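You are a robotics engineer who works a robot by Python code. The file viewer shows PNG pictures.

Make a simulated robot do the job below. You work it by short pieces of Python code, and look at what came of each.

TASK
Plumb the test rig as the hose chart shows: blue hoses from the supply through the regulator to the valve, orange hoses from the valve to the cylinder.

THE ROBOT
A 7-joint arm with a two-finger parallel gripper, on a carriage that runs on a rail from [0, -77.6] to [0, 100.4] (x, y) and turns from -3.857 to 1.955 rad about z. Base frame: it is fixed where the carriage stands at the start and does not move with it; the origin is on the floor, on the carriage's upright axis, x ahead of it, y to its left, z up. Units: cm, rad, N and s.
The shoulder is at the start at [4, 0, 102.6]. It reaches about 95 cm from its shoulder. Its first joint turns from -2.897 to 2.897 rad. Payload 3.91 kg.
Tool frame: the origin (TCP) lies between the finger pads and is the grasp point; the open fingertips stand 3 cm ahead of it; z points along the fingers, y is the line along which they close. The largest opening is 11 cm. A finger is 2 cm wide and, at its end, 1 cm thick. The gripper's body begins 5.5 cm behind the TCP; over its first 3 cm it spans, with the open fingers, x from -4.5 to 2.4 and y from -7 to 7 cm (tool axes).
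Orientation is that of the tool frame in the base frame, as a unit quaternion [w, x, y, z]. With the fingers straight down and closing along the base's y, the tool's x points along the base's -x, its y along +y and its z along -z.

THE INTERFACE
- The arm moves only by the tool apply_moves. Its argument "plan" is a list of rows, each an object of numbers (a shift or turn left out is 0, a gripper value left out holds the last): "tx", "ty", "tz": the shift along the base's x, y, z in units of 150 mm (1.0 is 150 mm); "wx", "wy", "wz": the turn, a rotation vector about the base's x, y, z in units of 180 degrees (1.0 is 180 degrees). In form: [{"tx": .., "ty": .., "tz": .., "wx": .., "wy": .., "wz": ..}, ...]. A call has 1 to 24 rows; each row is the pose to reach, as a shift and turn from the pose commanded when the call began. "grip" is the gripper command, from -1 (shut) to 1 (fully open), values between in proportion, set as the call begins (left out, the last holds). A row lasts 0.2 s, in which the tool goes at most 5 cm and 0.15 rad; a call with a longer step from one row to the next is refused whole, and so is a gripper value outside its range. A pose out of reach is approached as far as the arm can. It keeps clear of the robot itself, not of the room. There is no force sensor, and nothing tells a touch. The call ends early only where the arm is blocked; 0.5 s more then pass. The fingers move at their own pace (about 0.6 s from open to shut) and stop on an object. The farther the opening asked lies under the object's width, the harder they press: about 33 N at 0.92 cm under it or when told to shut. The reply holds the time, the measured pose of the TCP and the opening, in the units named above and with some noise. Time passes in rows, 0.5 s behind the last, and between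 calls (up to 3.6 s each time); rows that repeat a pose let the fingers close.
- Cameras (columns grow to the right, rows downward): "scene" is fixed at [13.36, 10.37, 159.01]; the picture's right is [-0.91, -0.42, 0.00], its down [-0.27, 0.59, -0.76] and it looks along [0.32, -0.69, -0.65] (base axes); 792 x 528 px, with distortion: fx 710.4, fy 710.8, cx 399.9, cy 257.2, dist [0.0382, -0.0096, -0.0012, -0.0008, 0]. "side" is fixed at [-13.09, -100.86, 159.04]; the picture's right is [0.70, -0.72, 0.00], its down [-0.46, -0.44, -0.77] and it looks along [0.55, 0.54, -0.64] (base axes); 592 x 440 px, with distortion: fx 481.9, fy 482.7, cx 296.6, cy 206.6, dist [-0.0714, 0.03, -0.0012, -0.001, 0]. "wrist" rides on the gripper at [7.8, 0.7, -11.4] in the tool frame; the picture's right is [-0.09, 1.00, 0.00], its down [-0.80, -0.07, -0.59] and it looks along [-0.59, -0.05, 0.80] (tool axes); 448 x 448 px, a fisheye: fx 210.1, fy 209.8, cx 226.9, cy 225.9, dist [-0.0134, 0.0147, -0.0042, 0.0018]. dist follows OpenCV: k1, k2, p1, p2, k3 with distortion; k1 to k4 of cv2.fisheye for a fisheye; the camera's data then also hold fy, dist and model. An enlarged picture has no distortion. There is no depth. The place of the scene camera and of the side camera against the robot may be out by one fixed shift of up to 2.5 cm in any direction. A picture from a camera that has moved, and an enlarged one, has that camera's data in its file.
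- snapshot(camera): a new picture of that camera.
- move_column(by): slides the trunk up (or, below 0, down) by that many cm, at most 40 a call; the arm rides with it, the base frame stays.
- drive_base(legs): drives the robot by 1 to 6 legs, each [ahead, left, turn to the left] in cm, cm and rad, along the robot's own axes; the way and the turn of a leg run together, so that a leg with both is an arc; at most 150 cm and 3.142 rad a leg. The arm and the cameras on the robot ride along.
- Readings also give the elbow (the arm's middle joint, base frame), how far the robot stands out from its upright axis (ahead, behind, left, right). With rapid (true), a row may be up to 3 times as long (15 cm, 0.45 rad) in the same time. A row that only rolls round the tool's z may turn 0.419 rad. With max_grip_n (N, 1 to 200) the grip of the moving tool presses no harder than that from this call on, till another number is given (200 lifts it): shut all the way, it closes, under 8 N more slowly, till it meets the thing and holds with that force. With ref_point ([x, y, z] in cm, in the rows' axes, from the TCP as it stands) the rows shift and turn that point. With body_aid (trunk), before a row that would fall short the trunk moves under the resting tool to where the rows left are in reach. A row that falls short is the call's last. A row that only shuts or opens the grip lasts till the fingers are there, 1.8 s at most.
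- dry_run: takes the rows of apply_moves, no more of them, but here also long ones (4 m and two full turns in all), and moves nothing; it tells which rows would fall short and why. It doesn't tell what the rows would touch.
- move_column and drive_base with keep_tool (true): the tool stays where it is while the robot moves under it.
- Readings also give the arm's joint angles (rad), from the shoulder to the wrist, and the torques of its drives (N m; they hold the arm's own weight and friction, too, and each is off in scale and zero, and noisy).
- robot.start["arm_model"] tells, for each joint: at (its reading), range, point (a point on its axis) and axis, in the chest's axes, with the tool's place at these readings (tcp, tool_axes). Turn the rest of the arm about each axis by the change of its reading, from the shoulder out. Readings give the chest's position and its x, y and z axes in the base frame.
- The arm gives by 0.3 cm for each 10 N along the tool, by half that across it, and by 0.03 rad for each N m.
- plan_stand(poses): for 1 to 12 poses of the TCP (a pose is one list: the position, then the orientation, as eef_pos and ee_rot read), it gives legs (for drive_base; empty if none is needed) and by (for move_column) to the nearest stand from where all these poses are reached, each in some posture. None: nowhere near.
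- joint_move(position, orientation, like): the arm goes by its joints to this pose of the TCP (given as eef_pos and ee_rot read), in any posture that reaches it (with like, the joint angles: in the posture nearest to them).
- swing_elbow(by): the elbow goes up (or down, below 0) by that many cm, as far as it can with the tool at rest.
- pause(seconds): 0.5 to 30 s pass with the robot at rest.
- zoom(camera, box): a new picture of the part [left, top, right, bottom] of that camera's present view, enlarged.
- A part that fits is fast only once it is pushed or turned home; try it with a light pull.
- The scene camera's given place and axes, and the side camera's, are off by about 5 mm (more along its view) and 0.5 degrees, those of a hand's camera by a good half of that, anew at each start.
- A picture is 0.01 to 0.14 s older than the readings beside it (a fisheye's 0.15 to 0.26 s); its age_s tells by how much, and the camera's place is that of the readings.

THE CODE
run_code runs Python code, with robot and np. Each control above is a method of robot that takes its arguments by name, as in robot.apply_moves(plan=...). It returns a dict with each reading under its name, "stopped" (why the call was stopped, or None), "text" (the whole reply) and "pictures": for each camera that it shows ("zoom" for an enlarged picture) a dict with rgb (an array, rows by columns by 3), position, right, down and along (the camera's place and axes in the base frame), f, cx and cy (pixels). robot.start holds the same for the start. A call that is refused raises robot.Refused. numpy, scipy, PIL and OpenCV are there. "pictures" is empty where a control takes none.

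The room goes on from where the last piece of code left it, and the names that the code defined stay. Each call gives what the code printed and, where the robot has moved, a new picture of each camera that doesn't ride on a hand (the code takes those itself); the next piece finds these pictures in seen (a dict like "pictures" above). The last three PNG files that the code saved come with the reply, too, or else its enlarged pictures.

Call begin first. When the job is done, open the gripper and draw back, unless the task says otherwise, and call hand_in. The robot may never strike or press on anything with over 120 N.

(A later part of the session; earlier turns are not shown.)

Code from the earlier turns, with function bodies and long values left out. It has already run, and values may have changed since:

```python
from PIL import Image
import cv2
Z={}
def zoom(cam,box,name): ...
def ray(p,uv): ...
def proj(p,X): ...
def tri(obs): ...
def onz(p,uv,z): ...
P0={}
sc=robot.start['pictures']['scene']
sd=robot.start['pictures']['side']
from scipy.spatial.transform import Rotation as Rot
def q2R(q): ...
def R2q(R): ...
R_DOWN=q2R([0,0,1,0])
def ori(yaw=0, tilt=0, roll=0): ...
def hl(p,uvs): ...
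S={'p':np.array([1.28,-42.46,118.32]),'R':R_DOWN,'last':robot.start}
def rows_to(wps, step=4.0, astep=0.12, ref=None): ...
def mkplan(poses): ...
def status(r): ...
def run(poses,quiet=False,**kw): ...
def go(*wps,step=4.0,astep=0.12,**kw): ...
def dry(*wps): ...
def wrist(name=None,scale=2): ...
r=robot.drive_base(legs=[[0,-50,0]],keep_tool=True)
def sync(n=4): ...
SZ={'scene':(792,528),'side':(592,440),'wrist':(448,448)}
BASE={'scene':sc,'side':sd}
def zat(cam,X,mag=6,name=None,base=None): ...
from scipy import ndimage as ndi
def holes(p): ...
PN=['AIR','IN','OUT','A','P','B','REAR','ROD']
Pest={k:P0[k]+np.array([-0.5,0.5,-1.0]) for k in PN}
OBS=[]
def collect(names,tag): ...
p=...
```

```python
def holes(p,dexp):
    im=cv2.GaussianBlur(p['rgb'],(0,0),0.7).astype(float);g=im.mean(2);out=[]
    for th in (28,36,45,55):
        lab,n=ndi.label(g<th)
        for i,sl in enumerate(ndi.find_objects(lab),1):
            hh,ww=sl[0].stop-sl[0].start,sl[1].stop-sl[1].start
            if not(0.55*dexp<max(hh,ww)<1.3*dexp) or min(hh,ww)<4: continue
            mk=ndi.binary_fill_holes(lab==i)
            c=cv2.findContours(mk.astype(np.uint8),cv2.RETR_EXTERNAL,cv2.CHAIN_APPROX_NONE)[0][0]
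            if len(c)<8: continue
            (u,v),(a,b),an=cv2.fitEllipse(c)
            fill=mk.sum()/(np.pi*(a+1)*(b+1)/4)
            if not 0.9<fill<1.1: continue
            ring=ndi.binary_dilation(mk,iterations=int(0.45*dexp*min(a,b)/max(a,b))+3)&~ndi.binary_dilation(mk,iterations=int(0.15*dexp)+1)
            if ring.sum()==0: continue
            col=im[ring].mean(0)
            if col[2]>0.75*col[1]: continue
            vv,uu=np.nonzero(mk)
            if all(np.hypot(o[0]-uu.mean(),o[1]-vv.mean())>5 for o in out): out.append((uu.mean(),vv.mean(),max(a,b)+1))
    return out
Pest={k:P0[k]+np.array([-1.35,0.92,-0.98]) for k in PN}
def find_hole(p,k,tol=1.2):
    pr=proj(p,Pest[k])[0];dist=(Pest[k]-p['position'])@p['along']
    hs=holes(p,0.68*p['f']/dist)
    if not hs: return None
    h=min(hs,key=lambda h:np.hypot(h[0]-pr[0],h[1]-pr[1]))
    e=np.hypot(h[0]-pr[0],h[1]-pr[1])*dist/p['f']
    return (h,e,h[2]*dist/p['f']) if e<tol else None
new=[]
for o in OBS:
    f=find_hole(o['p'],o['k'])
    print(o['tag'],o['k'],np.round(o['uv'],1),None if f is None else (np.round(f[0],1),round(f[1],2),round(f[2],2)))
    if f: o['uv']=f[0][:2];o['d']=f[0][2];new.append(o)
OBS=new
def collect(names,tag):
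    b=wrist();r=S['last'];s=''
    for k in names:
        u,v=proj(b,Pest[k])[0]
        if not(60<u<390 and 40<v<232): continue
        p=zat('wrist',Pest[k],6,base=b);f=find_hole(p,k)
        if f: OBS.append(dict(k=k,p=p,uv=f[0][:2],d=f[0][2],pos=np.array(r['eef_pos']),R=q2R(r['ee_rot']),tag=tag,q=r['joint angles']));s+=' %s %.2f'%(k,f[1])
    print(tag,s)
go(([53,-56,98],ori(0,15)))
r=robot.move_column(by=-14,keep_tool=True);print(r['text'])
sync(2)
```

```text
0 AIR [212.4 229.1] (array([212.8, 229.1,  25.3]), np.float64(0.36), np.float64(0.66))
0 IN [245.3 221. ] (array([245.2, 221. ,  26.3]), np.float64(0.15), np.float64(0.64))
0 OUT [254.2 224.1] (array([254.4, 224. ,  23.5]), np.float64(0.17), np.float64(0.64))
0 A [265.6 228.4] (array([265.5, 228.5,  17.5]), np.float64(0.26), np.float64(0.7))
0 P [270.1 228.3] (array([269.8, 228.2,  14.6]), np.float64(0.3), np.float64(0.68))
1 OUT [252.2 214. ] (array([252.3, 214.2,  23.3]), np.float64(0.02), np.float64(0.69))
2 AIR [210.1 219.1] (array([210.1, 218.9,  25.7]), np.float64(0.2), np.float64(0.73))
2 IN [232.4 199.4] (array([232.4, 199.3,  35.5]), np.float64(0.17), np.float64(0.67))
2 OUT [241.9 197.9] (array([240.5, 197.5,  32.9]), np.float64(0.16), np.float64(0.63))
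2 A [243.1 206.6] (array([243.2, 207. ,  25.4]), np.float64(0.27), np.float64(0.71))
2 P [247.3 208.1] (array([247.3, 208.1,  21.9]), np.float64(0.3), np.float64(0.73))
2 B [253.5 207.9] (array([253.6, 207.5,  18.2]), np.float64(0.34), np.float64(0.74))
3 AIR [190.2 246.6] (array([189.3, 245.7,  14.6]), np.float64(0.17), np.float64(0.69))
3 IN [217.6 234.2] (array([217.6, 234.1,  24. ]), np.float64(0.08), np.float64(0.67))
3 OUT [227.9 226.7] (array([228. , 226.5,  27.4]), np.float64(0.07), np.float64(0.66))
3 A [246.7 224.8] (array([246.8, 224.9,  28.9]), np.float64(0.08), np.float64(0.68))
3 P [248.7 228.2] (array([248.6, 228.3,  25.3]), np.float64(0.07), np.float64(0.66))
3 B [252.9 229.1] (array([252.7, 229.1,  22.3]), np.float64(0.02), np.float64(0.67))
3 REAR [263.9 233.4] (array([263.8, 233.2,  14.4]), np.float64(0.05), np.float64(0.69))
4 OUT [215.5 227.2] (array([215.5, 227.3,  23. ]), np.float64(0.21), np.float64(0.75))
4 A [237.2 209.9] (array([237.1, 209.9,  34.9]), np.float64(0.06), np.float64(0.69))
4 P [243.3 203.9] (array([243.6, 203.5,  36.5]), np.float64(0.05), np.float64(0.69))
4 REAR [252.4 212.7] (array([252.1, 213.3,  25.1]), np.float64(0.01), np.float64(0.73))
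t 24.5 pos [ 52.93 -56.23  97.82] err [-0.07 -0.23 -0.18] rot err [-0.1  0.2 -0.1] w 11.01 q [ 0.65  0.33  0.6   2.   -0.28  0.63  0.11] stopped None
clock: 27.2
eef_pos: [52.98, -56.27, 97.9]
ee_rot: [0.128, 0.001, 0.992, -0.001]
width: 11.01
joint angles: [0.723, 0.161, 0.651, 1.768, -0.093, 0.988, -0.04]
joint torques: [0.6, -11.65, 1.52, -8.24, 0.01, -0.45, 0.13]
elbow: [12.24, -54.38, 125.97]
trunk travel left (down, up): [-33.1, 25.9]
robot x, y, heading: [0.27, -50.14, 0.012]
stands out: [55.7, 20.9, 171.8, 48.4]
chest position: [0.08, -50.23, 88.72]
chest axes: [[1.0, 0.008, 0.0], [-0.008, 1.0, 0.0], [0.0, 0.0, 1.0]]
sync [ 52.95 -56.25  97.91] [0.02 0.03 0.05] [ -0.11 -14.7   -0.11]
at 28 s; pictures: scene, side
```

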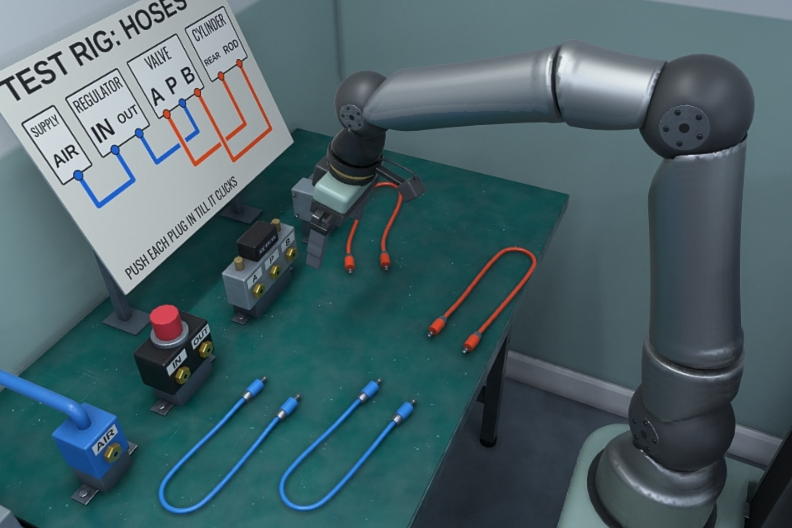

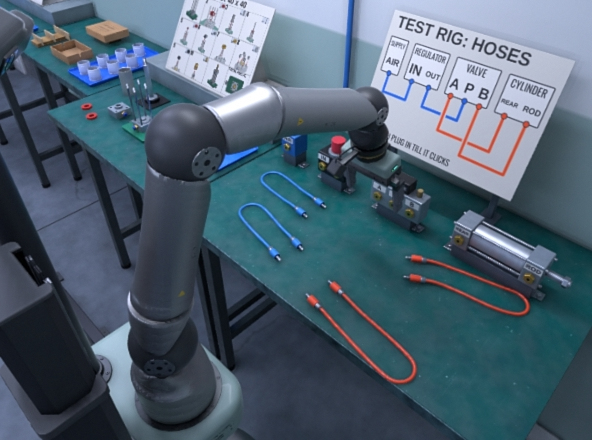

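```python
poses=[([55,-72,92],ori(0,15)),([55,-84,92],ori(0,15)),([54,-78,96],ori(-35,15)),([54,-66,96],ori(35,15)),([56,-55,91],ori(0,15)),([54,-48,96],ori(-45,10)),([54,-42,96],ori(45,10)),([56,-35,91],ori(0,15)),([54,-28,98],ori(-40,0)),([54,-24,96],ori(30,15)),([56,-20,91],ori(0,15))]
for i,(p,R) in enumerate(poses):
    go((p,R));S['last']=robot.pause(seconds=0.5);collect(PN,10+i)
wrist('w2');
```

```text
t 29.6 pos [ 54.88 -71.96  92.14] err [-0.12  0.04  0.14] rot err [ 0.2 -0.2 -0.1] w 11.01 q [ 0.87  0.38  0.53  1.66 -0.11  0.91 -0.33] stopped None
10  A 0.08 P 0.07 REAR 0.02
t 31.2 pos [ 54.79 -83.76  91.89] err [-0.21  0.24 -0.11] rot err [ 0.5 -0.2  0.1] w 11.01 q [ 0.99  0.54  0.52  1.42 -0.13  1.02 -0.5 ] stopped None
11  ROD 0.12
t 33.2 pos [ 54.01 -77.97  96.06] err [0.01 0.03 0.06] rot err [-0.1 -0.3  0.3] w 11.01 q [ 0.76  0.36  0.34  1.54 -0.19  1.01  0.24] stopped None
12  REAR 0.18 ROD 0.20
t 36.3 pos [ 54.07 -66.    96.01] err [0.07 0.   0.01] rot err [0.3 0.  0.1] w 11.01 q [ 0.95  0.34  0.7   1.63 -0.01  1.08 -0.9 ] stopped None
13  P 0.30 B 0.31 REAR 0.32
t 38.5 pos [ 55.91 -54.97  90.99] err [-0.09  0.03 -0.01] rot err [ 0.3 -0.2  0.2] w 11.01 q [ 0.57  0.29  0.55  1.8  -0.18  0.83  0.05] stopped None
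14  OUT 0.20 A 0.06 P 0.09
t 40.9 pos [ 53.95 -47.8   96.04] err [-0.05  0.2   0.04] rot err [-0.1 -0.3  0. ] w 11.01 q [ 0.26  0.25  0.42  1.68 -0.27  1.14  1.04] stopped None
15  OUT 0.19 A 0.13 P 0.16
t 44.5 pos [ 53.85 -42.12  96.07] err [-0.15 -0.12  0.07] rot err [0.5 0.  0. ] w 11.01 q [ 0.49  0.3   0.74  1.68 -0.11  1.09 -0.52] stopped None
16  OUT 0.17 A 0.14 P 0.19
t 46.8 pos [ 55.82 -34.95  90.98] err [-0.18  0.05 -0.02] rot err [ 0.1 -0.1  0.1] w 11.01 q [ 0.13  0.35  0.55  1.73 -0.35  0.89  0.57] stopped None
17  AIR 0.16 IN 0.16
t 49.1 pos [ 53.87 -27.97  97.97] err [-0.13  0.03 -0.03] rot err [-0.3 -0.4 -0.1] w 11.01 q [-0.1   0.43  0.45  1.37 -0.2   1.38  1.26] stopped None
18  AIR 0.24 IN 0.29
t 52.2 pos [ 54.   -23.89  95.86] err [ 0.    0.11 -0.14] rot err [ 0.3 -0.3  0.2] w 11.01 q [ 0.07  0.4   0.72  1.57 -0.32  1.02  0.19] stopped None
19  AIR 0.13 IN 0.04 OUT 0.09
t 54.1 pos [ 56.05 -20.02  90.92] err [ 0.05 -0.02 -0.08] rot err [ 0.2 -0.1 -0.3] w 11.01 q [-0.22  0.52  0.5   1.47 -0.47  1.03  0.86] stopped None
20  AIR 0.02
at 55 s; pictures: scene, side, w2.png
```

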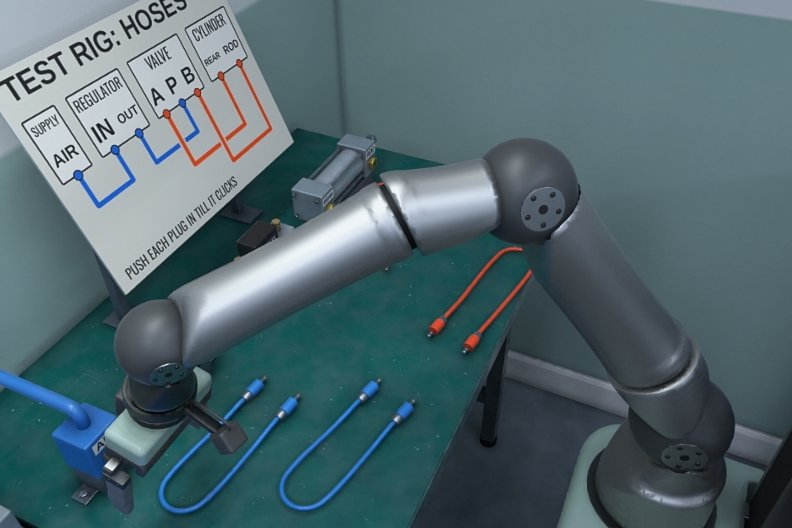

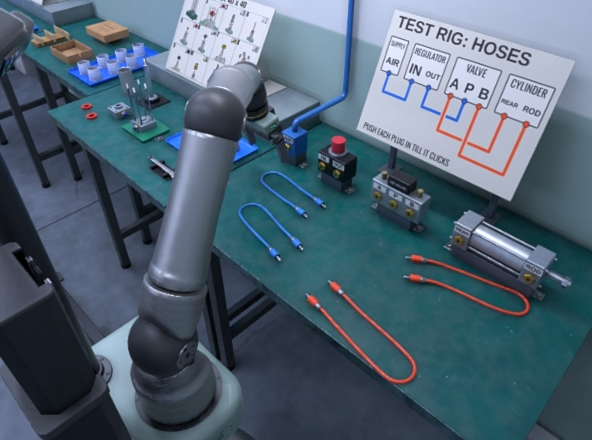

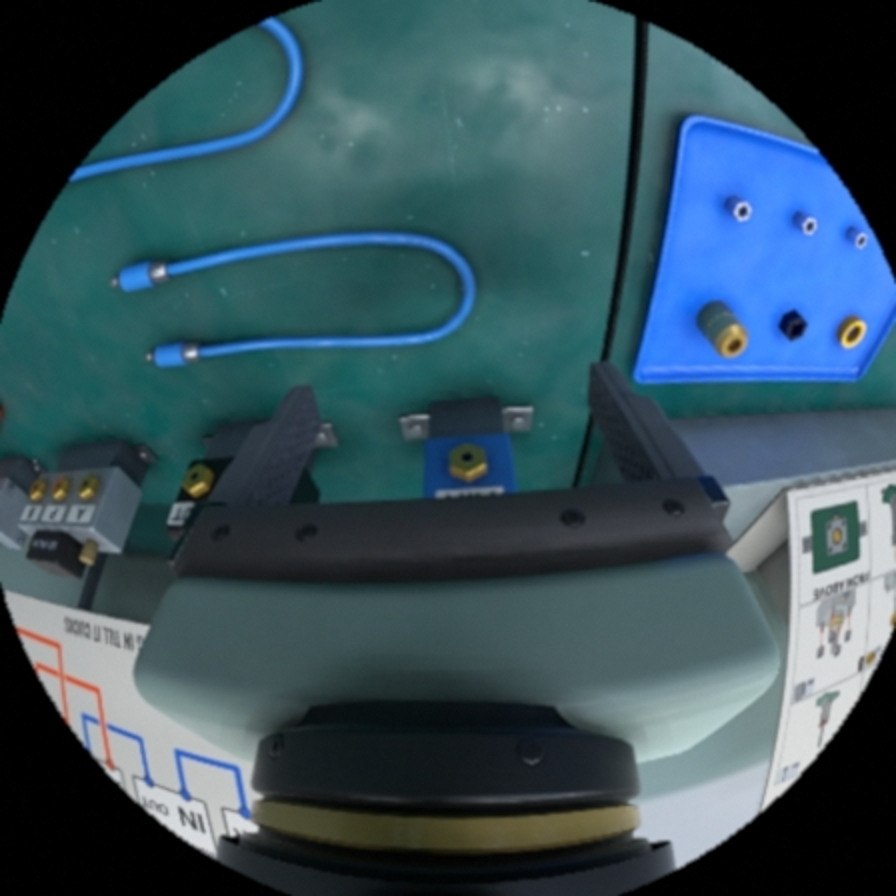

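```python
from scipy.optimize import least_squares
def camR(p): return np.stack([p['right'],p['down'],p['along']],1)
# nominal mount in tool frame
ms=[o['R'].inv().apply(o['p']['position']-o['pos']) for o in OBS];Ms=[o['R'].inv().as_matrix()@camR(o['p']) for o in OBS]
print(np.mean(ms,0),np.std(ms,0));C0=np.mean(ms,0);M0=Rot.from_matrix(Ms).mean()
print(M0.as_matrix().round(4).tolist())
cmd={0:([54,-28,97],ori(0,25)),1:([57,-21,92],ori(0,25)),2:([57,-35,92],ori(0,25)),3:([54,-45,95],ori(0,35)),4:([57,-56,92],ori(0,25))}
cmd.update({10+i:x for i,x in enumerate(poses)})
def fit(mode,obs):
    def res(x):
        dc,dr=x[:3],x[3:6];Pp=x[6:30].reshape(8,3);out=[]
        off={0:(x[30:33],x[33:36]),1:(x[36:39],x[39:42])}
        for o in obs:
            if mode=='read': pos,R=o['pos'],o['R']
            else:
                pos,R=cmd[o['tag']];a,b=off[int(o['tag']>=10)];pos=np.array(pos)+a;R=Rot.from_rotvec(b)*R
            c=pos+R.apply(C0+dc);M=(R*M0*Rot.from_rotvec(dr)).as_matrix()
            v=M.T@(Pp[PN.index(o['k'])]-c);p=o['p']
            out+=[(v[0]/v[2]-(o['uv'][0]-p['cx'])/p['f'])*v[2]*v[2]/np.linalg.norm(v),(v[1]/v[2]-(o['uv'][1]-p['cy'])/p['f'])*v[2]*v[2]/np.linalg.norm(v)]
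        out+=list(dc*0.2)+list(dr*10)+list(x[30:33])+list(x[36:39])+list(x[33:36]*20)+list(x[39:42]*20)
        return np.array(out)
    x0=np.r_[np.zeros(6),np.array([Pest[k] for k in PN]).ravel(),np.zeros(12)]
    s=least_squares(res,x0);r=s.fun[:2*len(obs)]
    print(mode,'rms',r.std().round(3),'dc',s.x[:3],'dr deg',np.degrees(s.x[3:6]),s.x[30:33],np.degrees(s.x[33:36]),s.x[36:39],np.degrees(s.x[39:42]));print(s.x[6:30].reshape(8,3))
    return s
s1=fit('read',OBS);s2=fit('cmd',OBS)
for o,a,b in zip(OBS,s1.fun[:2*len(OBS)].reshape(-1,2),s2.fun[:2*len(OBS)].reshape(-1,2)): print(o['tag'],o['k'],a,b)
```

```text
[  7.82   0.8  -11.4 ] [0.1  0.11 0.1 ]
[[-0.0879, -0.8011, -0.592], [0.9961, -0.0704, -0.0526], [0.0005, -0.5943, 0.8042]]
read rms 0.086 dc [-0.43  0.2  -0.58] dr deg [ 0.66 -0.54 -0.11] [0. 0. 0.] [0. 0. 0.] [0. 0. 0.] [0. 0. 0.]
[[ 63.82 -19.7   86.24]
 [ 63.8  -32.62  86.22]
 [ 63.87 -37.67  86.19]
 [ 63.8  -50.56  86.21]
 [ 63.77 -55.16  86.25]
 [ 63.64 -59.81  86.35]
 [ 63.62 -72.62  86.39]
 [ 63.4  -88.49  86.47]]
cmd rms 0.073 dc [ 0.03  0.11 -0.28] dr deg [-0.33 -0.08  0.13] [-0.02 -0.07 -0.01] [-0.25  0.14 -0.21] [0.02 0.07 0.01] [ 0.13 -0.1   0.23]
[[ 63.79 -19.59  86.23]
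 [ 63.79 -32.51  86.2 ]
 [ 63.63 -37.57  86.29]
 [ 63.73 -50.36  86.21]
 [ 63.73 -54.95  86.23]
 [ 63.64 -59.61  86.33]
 [ 63.7  -72.46  86.24]
 [ 63.81 -88.58  86.2 ]]
0 AIR [ 0.02 -0.09] [ 0.36 -0.09]
0 IN [-0.15 -0.1 ] [ 0.09 -0.02]
0 OUT [-0.23 -0.08] [-0.14 -0.02]
0 A [-0.28 -0.08] [-0.19  0.06]
0 P [-0.3  -0.07] [-0.21  0.07]
1 OUT [ 0.06 -0.11] [0.13 0.11]
2 AIR [ 0.03 -0.01] [-0.04 -0.04]
2 IN [ 0.05 -0.03] [-0.03 -0.06]
2 OUT [ 0.04 -0.01] [-0.08 -0.07]
2 A [ 0.13 -0.03] [ 0.11 -0.05]
2 P [ 0.14 -0.02] [ 0.14 -0.04]
2 B [0.04 0.01] [0.04 0.01]
3 AIR [0.12 0.01] [-0.03  0.08]
3 IN [0.1  0.01] [-0.    0.04]
3 OUT [0.02 0.05] [-0.01  0.03]
3 A [0.07 0.06] [ 0.05 -0.02]
3 P [0.09 0.09] [ 0.07 -0.01]
3 B [-0.01  0.11] [-0.04  0.02]
3 REAR [0.13 0.13] [ 0.06 -0.04]
4 OUT [0.   0.07] [-0.04  0.01]
4 A [-0.04  0.06] [-0.13  0.02]
4 P [-0.06  0.07] [-0.13  0.02]
4 REAR [-0.08  0.07] [-0.07  0.01]
10 A [-0.06 -0.05] [0.02 0.05]
10 P [-0.07 -0.05] [0.02 0.06]
10 REAR [-0.14 -0.04] [-0.1   0.05]
11 ROD [-0.01  0.03] [ 0.03 -0.09]
12 REAR [ 0.1  -0.09] [ 0.08 -0.05]
12 ROD [-0.   -0.03] [0.01 0.09]
13 P [ 0.03 -0.06] [ 0.01 -0.04]
13 B [ 0.02 -0.1 ] [ 0.02 -0.02]
13 REAR [ 0.04 -0.1 ] [ 0.03 -0.01]
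14 OUT [-0.03  0.  ] [ 0.06 -0.01]
14 A [-0.05 -0.03] [ 0.02 -0.01]
14 P [-0.04 -0.02] [ 0.02 -0.  ]
15 OUT [ 0.01 -0.01] [ 0.03 -0.07]
15 A [0.05 0.04] [ 0.05 -0.05]
15 P [0.04 0.06] [ 0.04 -0.05]
16 OUT [-0.   0.1] [ 0.01 -0.  ]
16 A [0.13 0.09] [0.03 0.  ]
16 P [0.17 0.1 ] [ 0.02 -0.  ]
17 AIR [-0.08  0.05] [-0.01 -0.02]
17 IN [-0.03  0.  ] [ 0.02 -0.04]
18 AIR [0.08 0.02] [-0.08  0.09]
18 IN [0.16 0.06] [-0.07  0.09]
19 AIR [-0.15  0.01] [-0.09  0.01]
19 IN [-0.06 -0.  ] [0.   0.06]
19 OUT [0.07 0.03] [0.03 0.01]
20 AIR [ 0.01 -0.03] [-0.08  0.02]
at 55 s; pictures: none, as the robot has not moved
```

```python
def grip(wcm,n=5,**kw):
    g=float(np.clip(wcm/11*2-1,-1,1))
    return run([(S['p'].copy(),S['R'])]*n,grip=g,**kw)
SH=np.array([-1.5,0.9,-0.55])
B1A=P0['b1a_body']+SH
go(([52,-28,97],ori(-30,15)),([54,-36,94],ori(-98,15)))
grip(3.6)
b=wrist('w3')
zat('wrist',B1A,6,'wz2',base=b)
zat('scene',S['p']+S['R'].apply([0,0,1.0]),6,'sz2');
```

```text
t 58.0 pos [ 54.06 -35.91  93.96] err [ 0.06  0.09 -0.04] rot err [ 0.  -0.1 -0.1] w 11.01 q [-0.23  0.43  0.18  1.48 -0.3   1.39  2.2 ] stopped None
t 59.5 pos [ 54.05 -35.94  93.93] err [ 0.05  0.06 -0.07] rot err [-0.1 -0.2 -0.2] w 3.56 q [-0.23  0.43  0.18  1.48 -0.3   1.39  2.2 ] stopped None
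at 60 s; pictures: scene, side, w3.png, wz2.png, sz2.png
```

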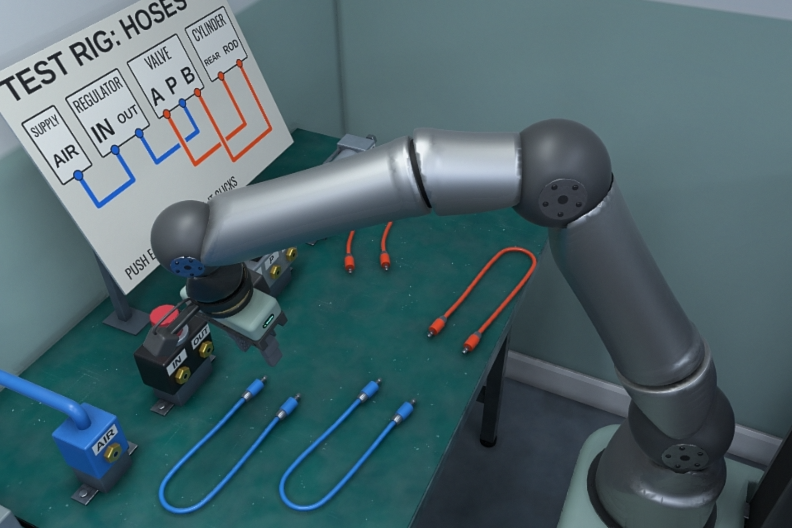

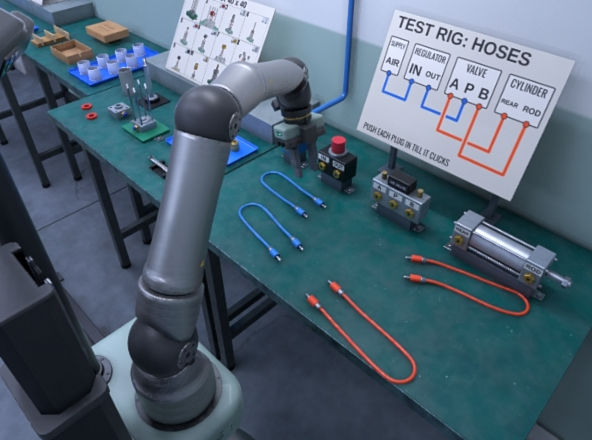

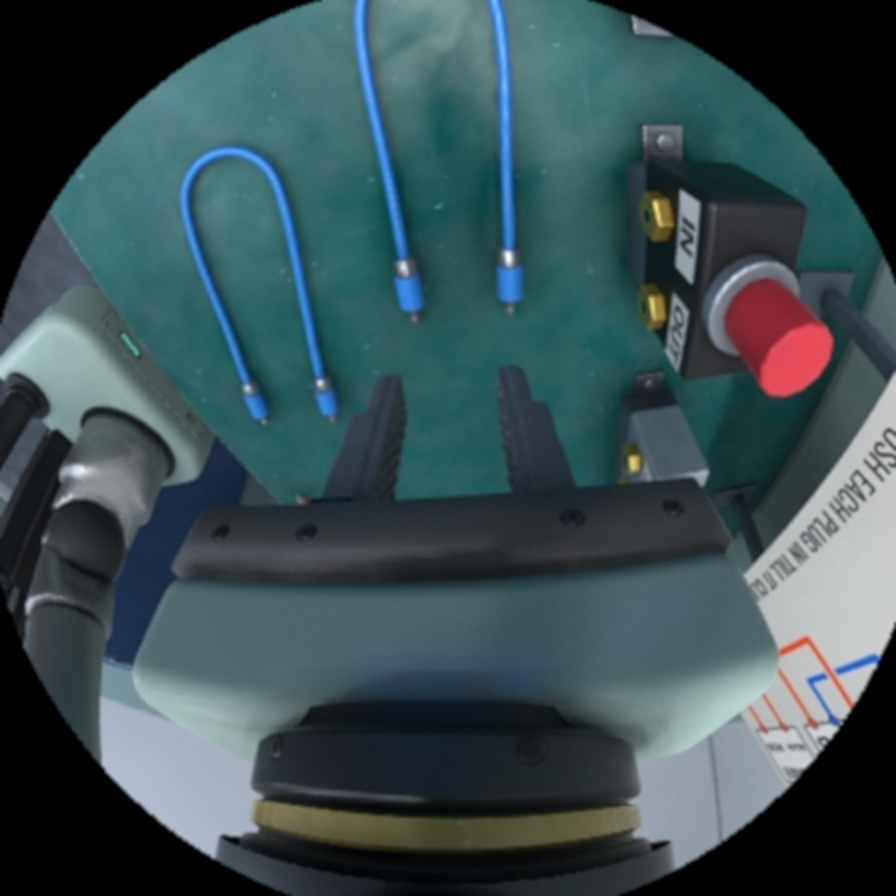

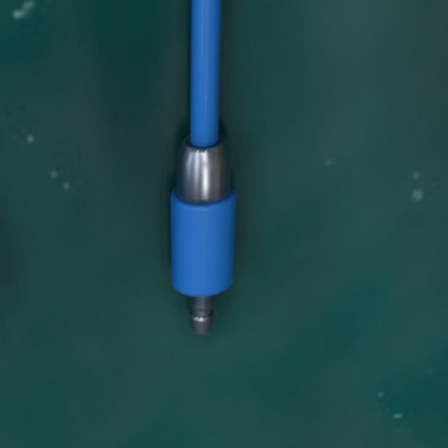

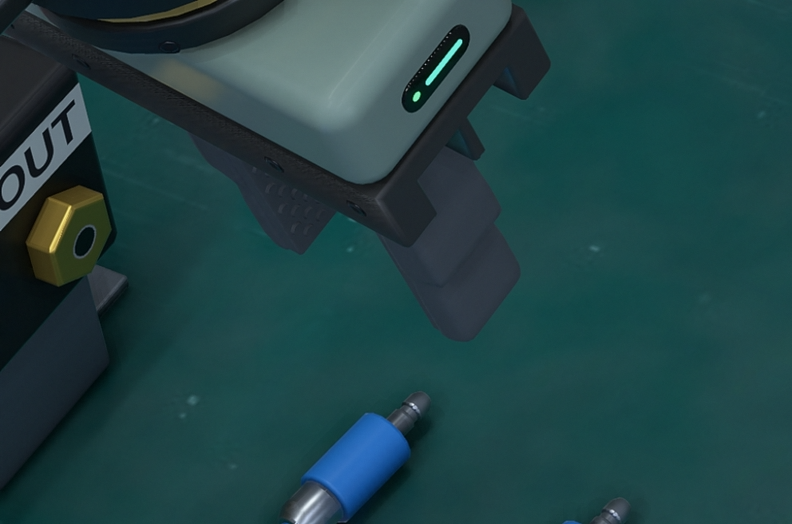

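```python
def specks(p,zt=80.3,minc=14):
    im=p['rgb'].astype(float);g=im[...,0]*0.7+im[...,1]*0.15+im[...,2]*0.15
    o,d=ray(p,(im.shape[1]/2,im.shape[0]/2));dist=abs((zt-o[2])/d[2]);ppc=p['f']/dist
    s=max(0.9,0.08*ppc)
    dog=cv2.GaussianBlur(g,(0,0),s)-cv2.GaussianBlur(g,(0,0),4*s)
    hsv=cv2.cvtColor(cv2.medianBlur(p['rgb'],2*int(3*s)+1),cv2.COLOR_RGB2HSV)
    green=(hsv[...,0]>70)&(hsv[...,0]<100)&(hsv[...,1]>45)
    green=ndi.binary_erosion(green,iterations=int(5*s)+2)
    mx=(dog==ndi.maximum_filter(dog,int(4*s)|1))&(dog>minc)&green
    out=[]
    for v,u in zip(*np.nonzero(mx)):
        k=int(2*s)+1;w=np.clip(dog[v-k:v+k+1,u-k:u+k+1]-0.4*dog[v,u],0,None)
        if w.shape!=(2*k+1,2*k+1): continue
        yy,xx=np.mgrid[-k:k+1,-k:k+1]
        out.append((u+(w*xx).sum()/w.sum(),v+(w*yy).sum()/w.sum(),dog[v,u]))
    return out
SP=[];WP={}
def wrist_tiles(tag):
    r=robot.pause(seconds=0.5)
    WP[tag]=dict(cp=S['p'].copy(),cR=S['R'],pos=np.array(r['eef_pos']),R=q2R(r['ee_rot']),tiles=[])
    for l,t in [(70,60),(170,40),(270,60),(120,120),(224,120)]:
        p=robot.zoom(camera='wrist',box=[l,t,l+110,t+110])['pictures']['zoom'];WP[tag]['tiles'].append(p)
    collect(PN,tag);cmd[tag]=(S['p'].copy(),S['R'])
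wrist_tiles(30)
FT={'scene':[],'side':[]}
def fixed_tiles(cams,grid):
    for cam in cams:
        for x,y in grid: FT[cam].append(zat(cam,[x+1.4,y-0.9,80.9],6))
for i,(p,R) in enumerate([([46,-40,93],ori(-90,10)),([48,-52,93],ori(-45,10)),([54,-52,92],ori(0,10)),([48,-60,93],ori(60,10)),([48,-72,93],ori(90,10)),([54,-78,93],ori(0,10))]):
    go((p,R));wrist_tiles(31+i)
fixed_tiles(['scene','side'],[(x,y) for x in (38,50,60) for y in (-22,-36,-50)])
for i,(p,R) in enumerate([([54,-40,93],ori(0,10)),([52,-24,93],ori(0,10))]):
    go((p,R));wrist_tiles(37+i)
fixed_tiles(['scene','side'],[(x,y) for x in (38,50,60) for y in (-62,-76,-90)])
print([len(specks(p,minc=8)) for p in FT['scene']],[len(specks(p,minc=8)) for p in FT['side']],{t:[len(specks(p,minc=8)) for p in w['tiles']] for t,w in WP.items()})
Image.fromarray(WP[33]['tiles'][1]['rgb']).save('a.png')
```

```text
30  IN 0.48 OUT 0.46 A 0.46
t 61.1 pos [ 46.   -39.87  92.97] err [ 0.    0.13 -0.03] rot err [-0.2 -0.2  0. ] w 3.56 q [-0.14  0.17  0.2   1.85 -0.22  1.19  2.  ] stopped None
31  A 0.48
t 63.4 pos [ 47.92 -51.91  93.05] err [-0.08  0.09  0.05] rot err [-0.  -0.2  0.1] w 3.56 q [ 0.1   0.1   0.13  1.94 -0.17  0.99  0.89] stopped None
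32  A 0.15
t 65.6 pos [ 53.91 -51.88  91.99] err [-0.09  0.12 -0.01] rot err [ 0.1 -0.2  0. ] w 3.56 q [ 0.21  0.24  0.2   1.8  -0.05  0.93  0.01] stopped None
33  IN 0.17
t 68.4 pos [ 47.96 -59.98  92.99] err [-0.04  0.02 -0.01] rot err [ 0.1 -0.1  0.1] w 3.56 q [ 0.54  0.17  0.26  1.85  0.14  1.08 -1.39] stopped None
34 
t 70.4 pos [ 47.83 -71.94  93.04] err [-0.17  0.06  0.04] rot err [ 0.1 -0.1  0.1] w 3.56 q [ 0.76  0.34  0.29  1.63  0.07  1.26 -2.06] stopped None
35  REAR 0.36
t 74.1 pos [ 53.94 -77.96  92.89] err [-0.06  0.04 -0.11] rot err [ 0.2 -0.1  0. ] w 3.56 q [ 0.54  0.42 -0.02  1.5   0.11  1.08 -0.59] stopped None
36  P 0.12 B 0.17
t 77.0 pos [ 53.84 -39.85  92.95] err [-0.16  0.15 -0.05] rot err [-0.  -0.1  0.2] w 3.56 q [-0.08  0.25  0.15  1.75 -0.1   0.98  0.28] stopped None
37  AIR 0.03 IN 0.02
t 78.9 pos [ 52.14 -23.91  92.95] err [ 0.14  0.09 -0.05] rot err [-0.  -0.1  0.2] w 3.56 q [-0.36  0.36  0.22  1.59 -0.2   1.05  0.65] stopped None
38 
[9, 8, 10, 9, 11, 9, 9, 6, 11, 10, 6, 2, 8, 5, 1, 4, 1, 15] [6, 13, 11, 9, 17, 19, 9, 16, 13, 9, 5, 6, 11, 17, 16, 14, 11, 9] {30: [39, 8, 4, 12, 7], 31: [24, 15, 16, 11, 5], 32: [12, 11, 14, 7, 7], 33: [14, 2, 13, 2, 5], 34: [12, 6, 4, 2, 10], 35: [11, 13, 16, 10, 11], 36: [40, 15, 11, 5, 8], 37: [14, 8, 27, 3, 7], 38: [12, 7, 70, 8, 36]}
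at 79 s; pictures: scene, side, a.png
```

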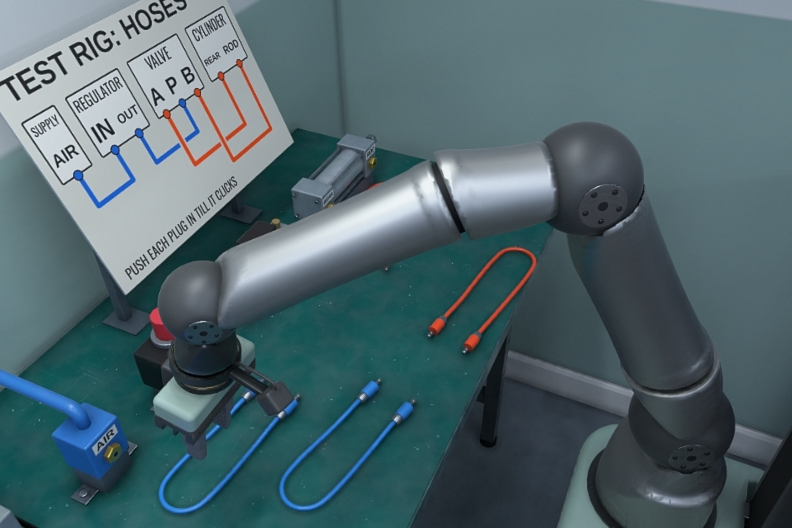

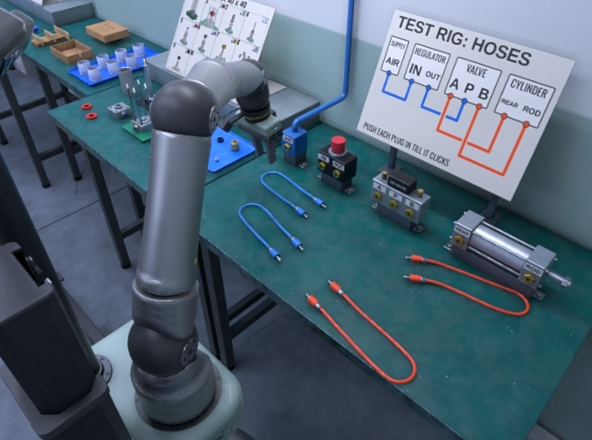

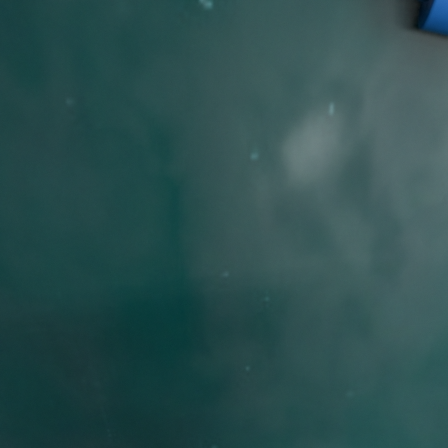

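```python
# port sightings in fixed cameras
FO=[]
for cam in ('scene','side'):
    for k in PN:
        p=zat(cam,P0[k],6);pr=proj(p,P0[k])[0];dist=(P0[k]-p['position'])@p['along']
        hs=holes(p,0.68*p['f']/dist)
        if hs:
            h=min(hs,key=lambda h:np.hypot(h[0]-pr[0],h[1]-pr[1]));e=np.hypot(h[0]-pr[0],h[1]-pr[1])*dist/p['f']
            if e<1: FO.append((cam,k,((h[0]-p['cx'])/p['f'],(h[1]-p['cy'])/p['f'])))
print([(a,b) for a,b,c in FO])
nrm=lambda p,uv:((uv[0]-p['cx'])/p['f'],(uv[1]-p['cy'])/p['f'])
# per-pose measurements
PO={}
for o in OBS: PO.setdefault(o['tag'],dict(pos=o['pos'],R=o['R']))
for t,w in WP.items(): PO[t]=dict(pos=w['pos'],R=w['R'])
tags=[t for t in PO if t!=0]
SK=[]
for t,w in WP.items():
    for p in w['tiles']:
        for s in specks(p,minc=8): SK.append((t,nrm(p,s)))
for cam in FT:
    for p in FT[cam]:
        for s in specks(p,minc=8): SK.append((cam,nrm(p,s)))
NT=len(tags)
def unpack(x):
    d=dict(dc=x[:3],dr=x[3:6],px=x[6],pz=x[7],py=x[8:16],zt=x[16],scene=x[17:23],side=x[23:29],pose=x[29:29+6*NT].reshape(NT,6),slope=x[29+6*NT:31+6*NT]);return d
def cams(d):
    C={}
    for c in ('scene','side'):
        C[c]=(BASE[c]['position']+d[c][:3],(Rot.from_rotvec(d[c][3:])*Rot.from_matrix(camR(BASE[c]))).as_matrix())
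    for t,e in zip(tags,d['pose']):
        pos=np.array(cmd[t][0])+e[:3];R=Rot.from_rotvec(e[3:])*cmd[t][1]
        C[t]=(pos+R.apply(C0+d['dc']),(R*M0*Rot.from_rotvec(d['dr'])).as_matrix())
    return C
rd=np.array([np.r_[PO[t]['pos']-cmd[t][0],(PO[t]['R']*cmd[t][1].inv()).as_rotvec()] for t in tags])
print('read-cmd mean',rd.mean(0),'std',rd[:,:3].std(0),np.degrees(rd[:,3:].std(0)))
HO=[(o['tag'],o['k'],nrm(o['p'],o['uv'])) for o in OBS if o['tag']!=0]+FO
def ground(C,zt,idx):
    o=np.array([C[SK[i][0]][0] for i in idx]);dd=np.array([C[SK[i][0]][1]@[SK[i][1][0],SK[i][1][1],1] for i in idx])
    return (o+dd*((zt-o[:,2])/dd[:,2])[:,None])[:,:2]
def resid(x,pairs):
    d=unpack(x);C=cams(d);out=[]
    for c,k,n in HO:
        y=d['py'][PN.index(k)]
        v=C[c][1].T@(np.array([d['px']+d['slope'][0]*(y+55),y,d['pz']+d['slope'][1]*(y+55)])-C[c][0]);s=v[2]**2/np.linalg.norm(v)/0.02
        out+=[(v[0]/v[2]-n[0])*s,(v[1]/v[2]-n[1])*s]
    if len(pairs):
        G=ground(C,d['zt'],range(len(SK)));out+=list(((G[pairs[:,0]]-G[pairs[:,1]])/0.06).ravel())
    w=np.r_[[1/0.08]*3,[1/0.003]*3]
    out+=list((d['pose']*w).ravel())+list(((d['pose']-rd)*w).ravel())
    out+=list(d['dc']/0.3)+list(d['dr']/0.005)+list(d['scene'][3:]/0.01)+list(d['side'][3:]/0.01)+list((d['scene'][:3]-d['side'][:3])/0.8)+list(d['slope']/0.001)+[(d['zt']-80.3)/0.5]
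    return np.array(out)
x=np.r_[0,0.1,-0.3,0,0,0,63.74,86.24,[-19.6,-32.5,-37.6,-50.4,-55,-59.6,-72.5,-88.5],80.3,SH,0,0,0,SH,0,0,0,np.zeros(6*NT),0,0]
pairs=np.zeros((0,2),int)
from scipy.spatial import cKDTree
for it,rad in enumerate([None,0.5,0.3,0.2]):
    if rad:
        d=unpack(x);G=ground(cams(d),d['zt'],range(len(SK)))
        pairs=np.array([(i,j) for i,j in cKDTree(G).query_pairs(rad) if SK[i][0]!=SK[j][0] and 30<G[i,0]<80 and -102<G[i,1]<-12])
    s=least_squares(resid,x,args=(pairs,),loss='soft_l1',f_scale=1.5,max_nfev=12,x_scale='jac');x=s.x;d=unpack(x)
    print(len(pairs),'cost',round(s.cost),'dc',d['dc'],np.degrees(d['dr']),'px,pz,zt',round(d['px'],3),round(d['pz'],3),round(d['zt'],3),d['py'],d['slope']*100)
    print('  ',d['scene'][:3],np.degrees(d['scene'][3:]),d['side'][:3],np.degrees(d['side'][3:]),'hole rms',s.fun[:2*len(HO)].std()*0.02,'speck med',np.median(np.abs(s.fun[2*len(HO):2*len(HO)+2*len(pairs)]))*0.06 if len(pairs) else 0)
print('pose err std',d['pose'][:,:3].std(0),np.degrees(d['pose'][:,3:].std(0)),'vs read',(d['pose']-rd)[:,:3].std(0),np.degrees((d['pose']-rd)[:,3:].std(0)))
```

```text
[('scene', 'AIR'), ('scene', 'ROD'), ('side', 'AIR'), ('side', 'IN'), ('side', 'OUT'), ('side', 'A'), ('side', 'P'), ('side', 'B'), ('side', 'REAR'), ('side', 'ROD')]
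read-cmd mean [-0.05  0.02 -0.03  0.   -0.    0.  ] std [0.09 0.12 0.09] [0.18 0.16 0.16]
0 cost 117 dc [-0.01  0.09 -0.35] [-0.06  0.01 -0.02] px,pz,zt 63.72 86.22 80.3 [-19.56 -32.53 -37.56 -50.43 -55.03 -59.64 -72.57 -88.61] [-0.14  0.07]
   [-1.18  0.9  -0.48] [ 0.04 -0.15 -0.18] [-1.57  0.98 -0.72] [-0.05  0.05  0.1 ] hole rms 0.02054011897268693 speck med 0
2425 cost 2487 dc [-0.04 -0.02 -0.42] [-0.08  0.03 -0.02] px,pz,zt 63.652 86.278 80.296 [-19.72 -32.67 -37.68 -50.54 -55.12 -59.71 -72.58 -88.54] [ 0. -0.]
   [-1.1   0.48 -0.42] [ 0.21 -0.19 -0.17] [-1.14  0.96 -1.18] [-0.01  0.    0.21] hole rms 0.008055105384170267 speck med 0.008958734495987386
2218 cost 290 dc [-0.01 -0.02 -0.39] [-0.09  0.05 -0.03] px,pz,zt 63.669 86.212 80.219 [-19.68 -32.65 -37.66 -50.54 -55.13 -59.73 -72.62 -88.6 ] [-0.03  0.  ]
   [-1.2   0.55 -0.34] [ 0.22 -0.18 -0.16] [-1.28  0.89 -1.14] [-0.03 -0.02  0.22] hole rms 0.0076418776294761405 speck med 0.006046440808500364
2212 cost 257 dc [-0.01 -0.02 -0.39] [-0.08  0.05 -0.03] px,pz,zt 63.669 86.21 80.217 [-19.67 -32.65 -37.66 -50.54 -55.13 -59.73 -72.62 -88.6 ] [-0.03  0.  ]
   [-1.2   0.55 -0.33] [ 0.23 -0.18 -0.15] [-1.28  0.88 -1.15] [-0.02 -0.02  0.22] hole rms 0.007646271771380631 speck med 0.006055661981683613
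pose err std [0.04 0.1  0.06] [0.12 0.1  0.1 ] vs read [0.06 0.06 0.05] [0.07 0.07 0.09]
at 79 s; pictures: 277_zoom.png, 278_zoom.png, 279_zoom.png
```

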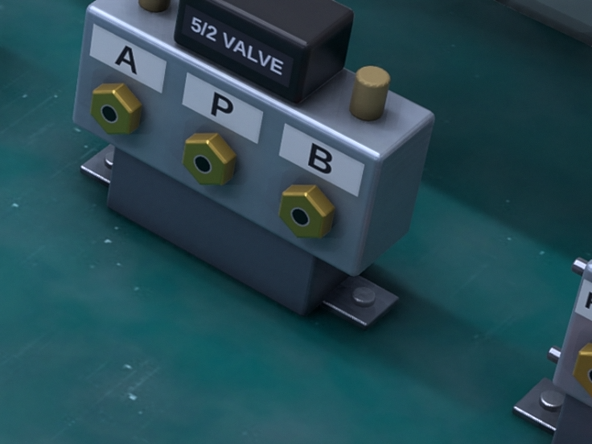

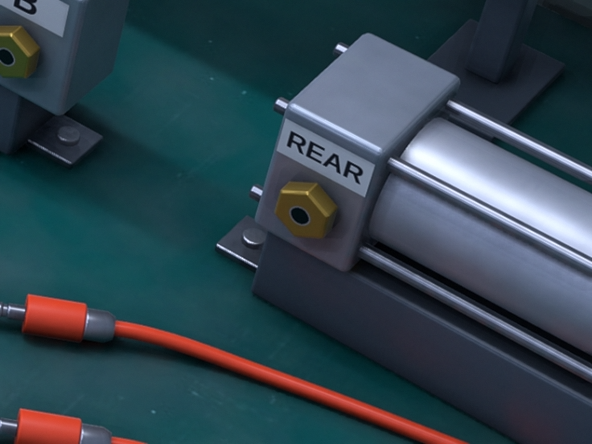

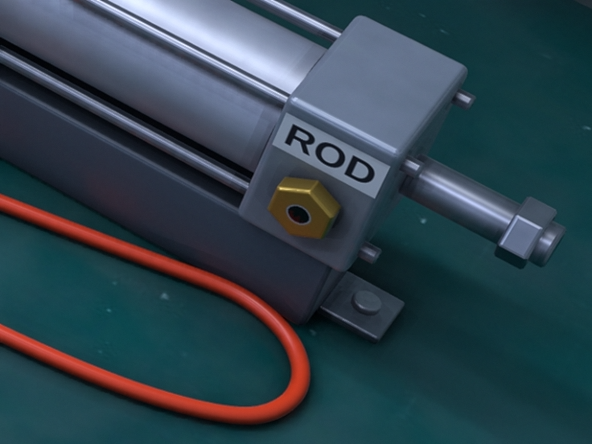

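```python
CAL=unpack(x);CC=cams(CAL);ZT=CAL['zt']
PORT={k:np.array([CAL['px'],CAL['py'][i],CAL['pz']]) for i,k in enumerate(PN)};Pest=PORT
CM=C0+CAL['dc'];MM=M0*Rot.from_rotvec(CAL['dr'])
G=ground(CC,ZT,range(len(SK)))
from scipy.cluster.hierarchy import fcluster,linkage
lab=fcluster(linkage(G,'single'),0.1,'distance')
MAP=np.array([np.r_[G[lab==l].mean(0),ZT] for l in np.unique(lab) if len({SK[i][0] for i in np.nonzero(lab==l)[0]})>=2]);print(len(MAP),'map specks')
def setcam(p,c,M):
    q=dict(p);q['position']=np.array(c);q['right'],q['down'],q['along']=M[:,0],M[:,1],M[:,2];return q
def fixcam(p,cam): return setcam(p,*CC[cam])
def wcam(p,pos,R): return setcam(p,pos+R.apply(CM),(R*MM).as_matrix())
FB={c:fixcam(BASE[c],c) for c in BASE}
WB=wrist()
def best_pose():
    r=S['last'];return 0.65*np.array(r['eef_pos'])+0.35*S['p'],Rot.from_quat([q2R(r['ee_rot']).as_quat(),S['R'].as_quat()]).mean([0.65,0.35])
def look(cam,X,mag=6,pose=None):
    if cam=='wrist':
        pose=pose or best_pose();return wcam(zat('wrist',X,mag,base=wcam(WB,*pose)),*pose)
    return fixcam(zat(cam,X,mag,base=FB[cam]),cam)
def colmap(p,col):
    im=p['rgb'].astype(float)
    if col=='b': return np.clip((im[...,2]-np.maximum(im[...,0],0.9*im[...,1]))/(im.max(2)+25),0,1)
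    return np.clip((im[...,0]-np.maximum(im[...,1],im[...,2]))/(im.max(2)+25),0,1)
GEO=dict(rb=0.85,Lb=2.4,rf=0.68,Lf=1.3,rn=0.3,Ln=1.4)
def axis(yaw,pitch): return np.array([np.cos(yaw)*np.cos(pitch),np.sin(yaw)*np.cos(pitch),np.sin(pitch)])
def circ(c,a,r,n=48):
    e1=np.cross(a,[0,0,1.]);e1/=np.linalg.norm(e1);e2=np.cross(e1,a);t=np.arange(n)*2*np.pi/n
    return c+r*(np.cos(t)[:,None]*e1+np.sin(t)[:,None]*e2)
def hull(p,X):
    return cv2.convexHull(proj(p,X).astype(np.float32))[:,0].astype(float)
def body_pts(c,a,g):
    h=g['Lb']/2;b=0.1
    return np.vstack([circ(c+a*h,a,g['rb']-b),circ(c+a*(h-0.3*b),a,g['rb']-0.3*b),circ(c+a*(h-b),a,g['rb']),circ(c-a*(h-b),a,g['rb']),circ(c-a*(h-0.3*b),a,g['rb']-0.3*b),circ(c-a*h,a,g['rb']-b)])
def fer_pts(c,a,g): return np.vstack([circ(c-a*g['Lb']/2,a,g['rf']),circ(c-a*(g['Lb']/2+g['Lf']*0.6),a,g['rf']*0.95),circ(c-a*(g['Lb']/2+g['Lf']),a,g['rf']*0.72)])
def nose_pts(c,a,g): return np.vstack([circ(c+a*g['Lb']/2,a,g['rn']),circ(c+a*(g['Lb']/2+g['Ln']-0.3),a,g['rn']),circ(c+a*(g['Lb']/2+g['Ln']),a,g['rn']*0.6)])
def sample_edges(p,cm,c,a,g,rng):
    H=hull(p,body_pts(c,a,g));ctr=H.mean(0);ppc=p['f']/((c-p['position'])@p['along'])
    Hc=np.vstack([H,H[:1]]);L=np.r_[0,np.cumsum(np.linalg.norm(np.diff(Hc,axis=0),axis=1))]
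    t=np.linspace(0,L[-1],90,endpoint=False);Pp=np.stack([np.interp(t,L,Hc[:,0]),np.interp(t,L,Hc[:,1])],1)
    T=np.roll(Pp,-1,0)-np.roll(Pp,1,0);N=np.stack([T[:,1],-T[:,0]],1);N/=np.linalg.norm(N,axis=1)[:,None];N*=np.sign(((Pp-ctr)*N).sum(1))[:,None]
    occ=hull(p,fer_pts(c,a,g) if (p['position']-c)@a<0 else nose_pts(c,a,g)).astype(np.float32)
    ss=np.arange(-rng*ppc-3,rng*ppc+3.01,0.5);out=[]
    for P_,n in zip(Pp,N):
        if cv2.pointPolygonTest(occ,(float(P_[0]),float(P_[1])),True)>-0.08*ppc: continue
        q=P_+ss[:,None]*n;v=ndi.map_coordinates(cm,[q[:,1],q[:,0]],order=1,mode='nearest')
        hi,lo=v[:4].mean(),v[-4:].mean()
        if hi<0.22 or lo>0.45*hi: continue
        i=np.nonzero(v>(hi+lo)/2)[0][-1]
        if i+1>=len(v): continue
        f=(v[i]-(hi+lo)/2)/(v[i]-v[i+1]);out.append(np.r_[q[i]+f*0.5*n,n,ppc])
    return np.array(out).reshape(-1,5)
def fitplug(views,col,c,yaw,pitch=0,geo=False,prior=None,rngs=(0.6,0.35,0.2,0.12),verbose=True):
    cms=[cv2.GaussianBlur(colmap(p,col),(0,0),0.6) for p in views]
    x=np.r_[c,yaw,pitch,GEO['rb'],GEO['Lb']];x0=x.copy()
    for rng in rngs:
        g=dict(GEO,rb=x[5],Lb=x[6]);E=[sample_edges(p,cm,x[:3],axis(x[3],x[4]),g,rng) for p,cm in zip(views,cms)]
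        def res(x):
            g=dict(GEO,rb=x[5],Lb=x[6]);B=body_pts(x[:3],axis(x[3],x[4]),g);out=[]
            for p,e in zip(views,E):
                if len(e)==0: continue
                uv=proj(p,B);out.append(((e[:,2:4]@uv.T).max(1)-(e[:,:2]*e[:,2:4]).sum(1))/e[:,4]/0.025)
            out.append((x[5:]-x0[5:])/(0.3 if geo else 0.001));out.append((x[:5]-x0[:5])/[2,2,2,0.5,0.3])
            if prior: out.append(prior(x))
            return np.concatenate(out)
        s=least_squares(res,x,loss='cauchy',diff_step=None,x_scale=[1,1,1,.5,.5,1,1]);x=s.x
    if verbose: print('plug c',x[:3].round(3).tolist(),'yaw,pitch',np.degrees(x[3:5]),'rb,Lb',x[5:].round(3).tolist(),'n',[len(e) for e in E],'med',round(np.median(np.abs(s.fun))*0.025,3))
    return x
def overlay(p,x=None,extra=(),size=None,ctr=None,half=4.0):
    c=ctr if ctr is not None else x[:3]
    ppc=p['f']/((c-p['position'])@p['along']);u,v=proj(p,c)[0];size=size or 500;k=size/(2*half*ppc)
    A=np.array([[k,0,size/2-k*u],[0,k,size/2-k*v]]);im=cv2.warpAffine(p['rgb'],A,(size,size),flags=cv2.INTER_CUBIC)
    im=np.clip(255*(im/255.)**0.75,0,255).astype(np.uint8)
    T=lambda uv:np.round((uv@A[:,:2].T+A[:,2])*16).astype(np.int32)
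    if x is not None:
        a=axis(x[3],x[4]);g=dict(GEO,rb=x[5],Lb=x[6])
        for f in (body_pts,fer_pts,nose_pts): cv2.polylines(im,[T(hull(p,f(x[:3],a,g)))],True,(255,255,0),1,cv2.LINE_AA,4)
    for X in extra: cv2.polylines(im,[T(proj(p,X))],True,(255,0,255),1,cv2.LINE_AA,4)
    return im
def show(ims,name='a.png',cols=3):
    while len(ims)%cols and len(ims)>cols: ims=ims+[np.zeros_like(ims[0])]
    Image.fromarray(np.vstack([np.hstack(ims[i:i+cols]) for i in range(0,len(ims),cols)])).save(name)
PL={};ims=[]
for k,col in [('b1a','b'),('b1b','b'),('b2a','b'),('b2b','b'),('o1a','o'),('o1b','o')]:
    c=P0[k+'_body']+SH;c[2]=ZT+0.85;dv=P0[k+'_tip']-P0[k+'_body']
    V=[look('scene',c),look('side',c)]
    PL[k]=fitplug(V,col,c,np.arctan2(dv[1],dv[0]),geo=True)
    if k in('b1a','b2b','o1b'): ims+=[overlay(p,PL[k]) for p in V]
show(ims)
```

```text
102 map specks
plug c [57.317, -38.03, 81.025] yaw,pitch [-96.91  -0.26] rb,Lb [0.751, 2.243] n [2, 73] med 0.004
plug c [51.394, -37.251, 80.999] yaw,pitch [-94.12  -4.65] rb,Lb [0.748, 2.214] n [35, 71] med 0.007
plug c [42.704, -44.33, 80.996] yaw,pitch [-102.    -0.8] rb,Lb [0.751, 2.235] n [67, 54] med 0.005
plug c [36.866, -43.015, 80.993] yaw,pitch [-102.54   -0.75] rb,Lb [0.76, 2.224] n [68, 61] med 0.007
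plug c [57.815, -66.823, 80.968] yaw,pitch [119.74  -1.04] rb,Lb [0.728, 2.216] n [0, 81] med 0.004
plug c [52.705, -69.918, 80.967] yaw,pitch [119.44  -0.97] rb,Lb [0.729, 2.218] n [0, 81] med 0.002
at 79 s; pictures: a.png
```

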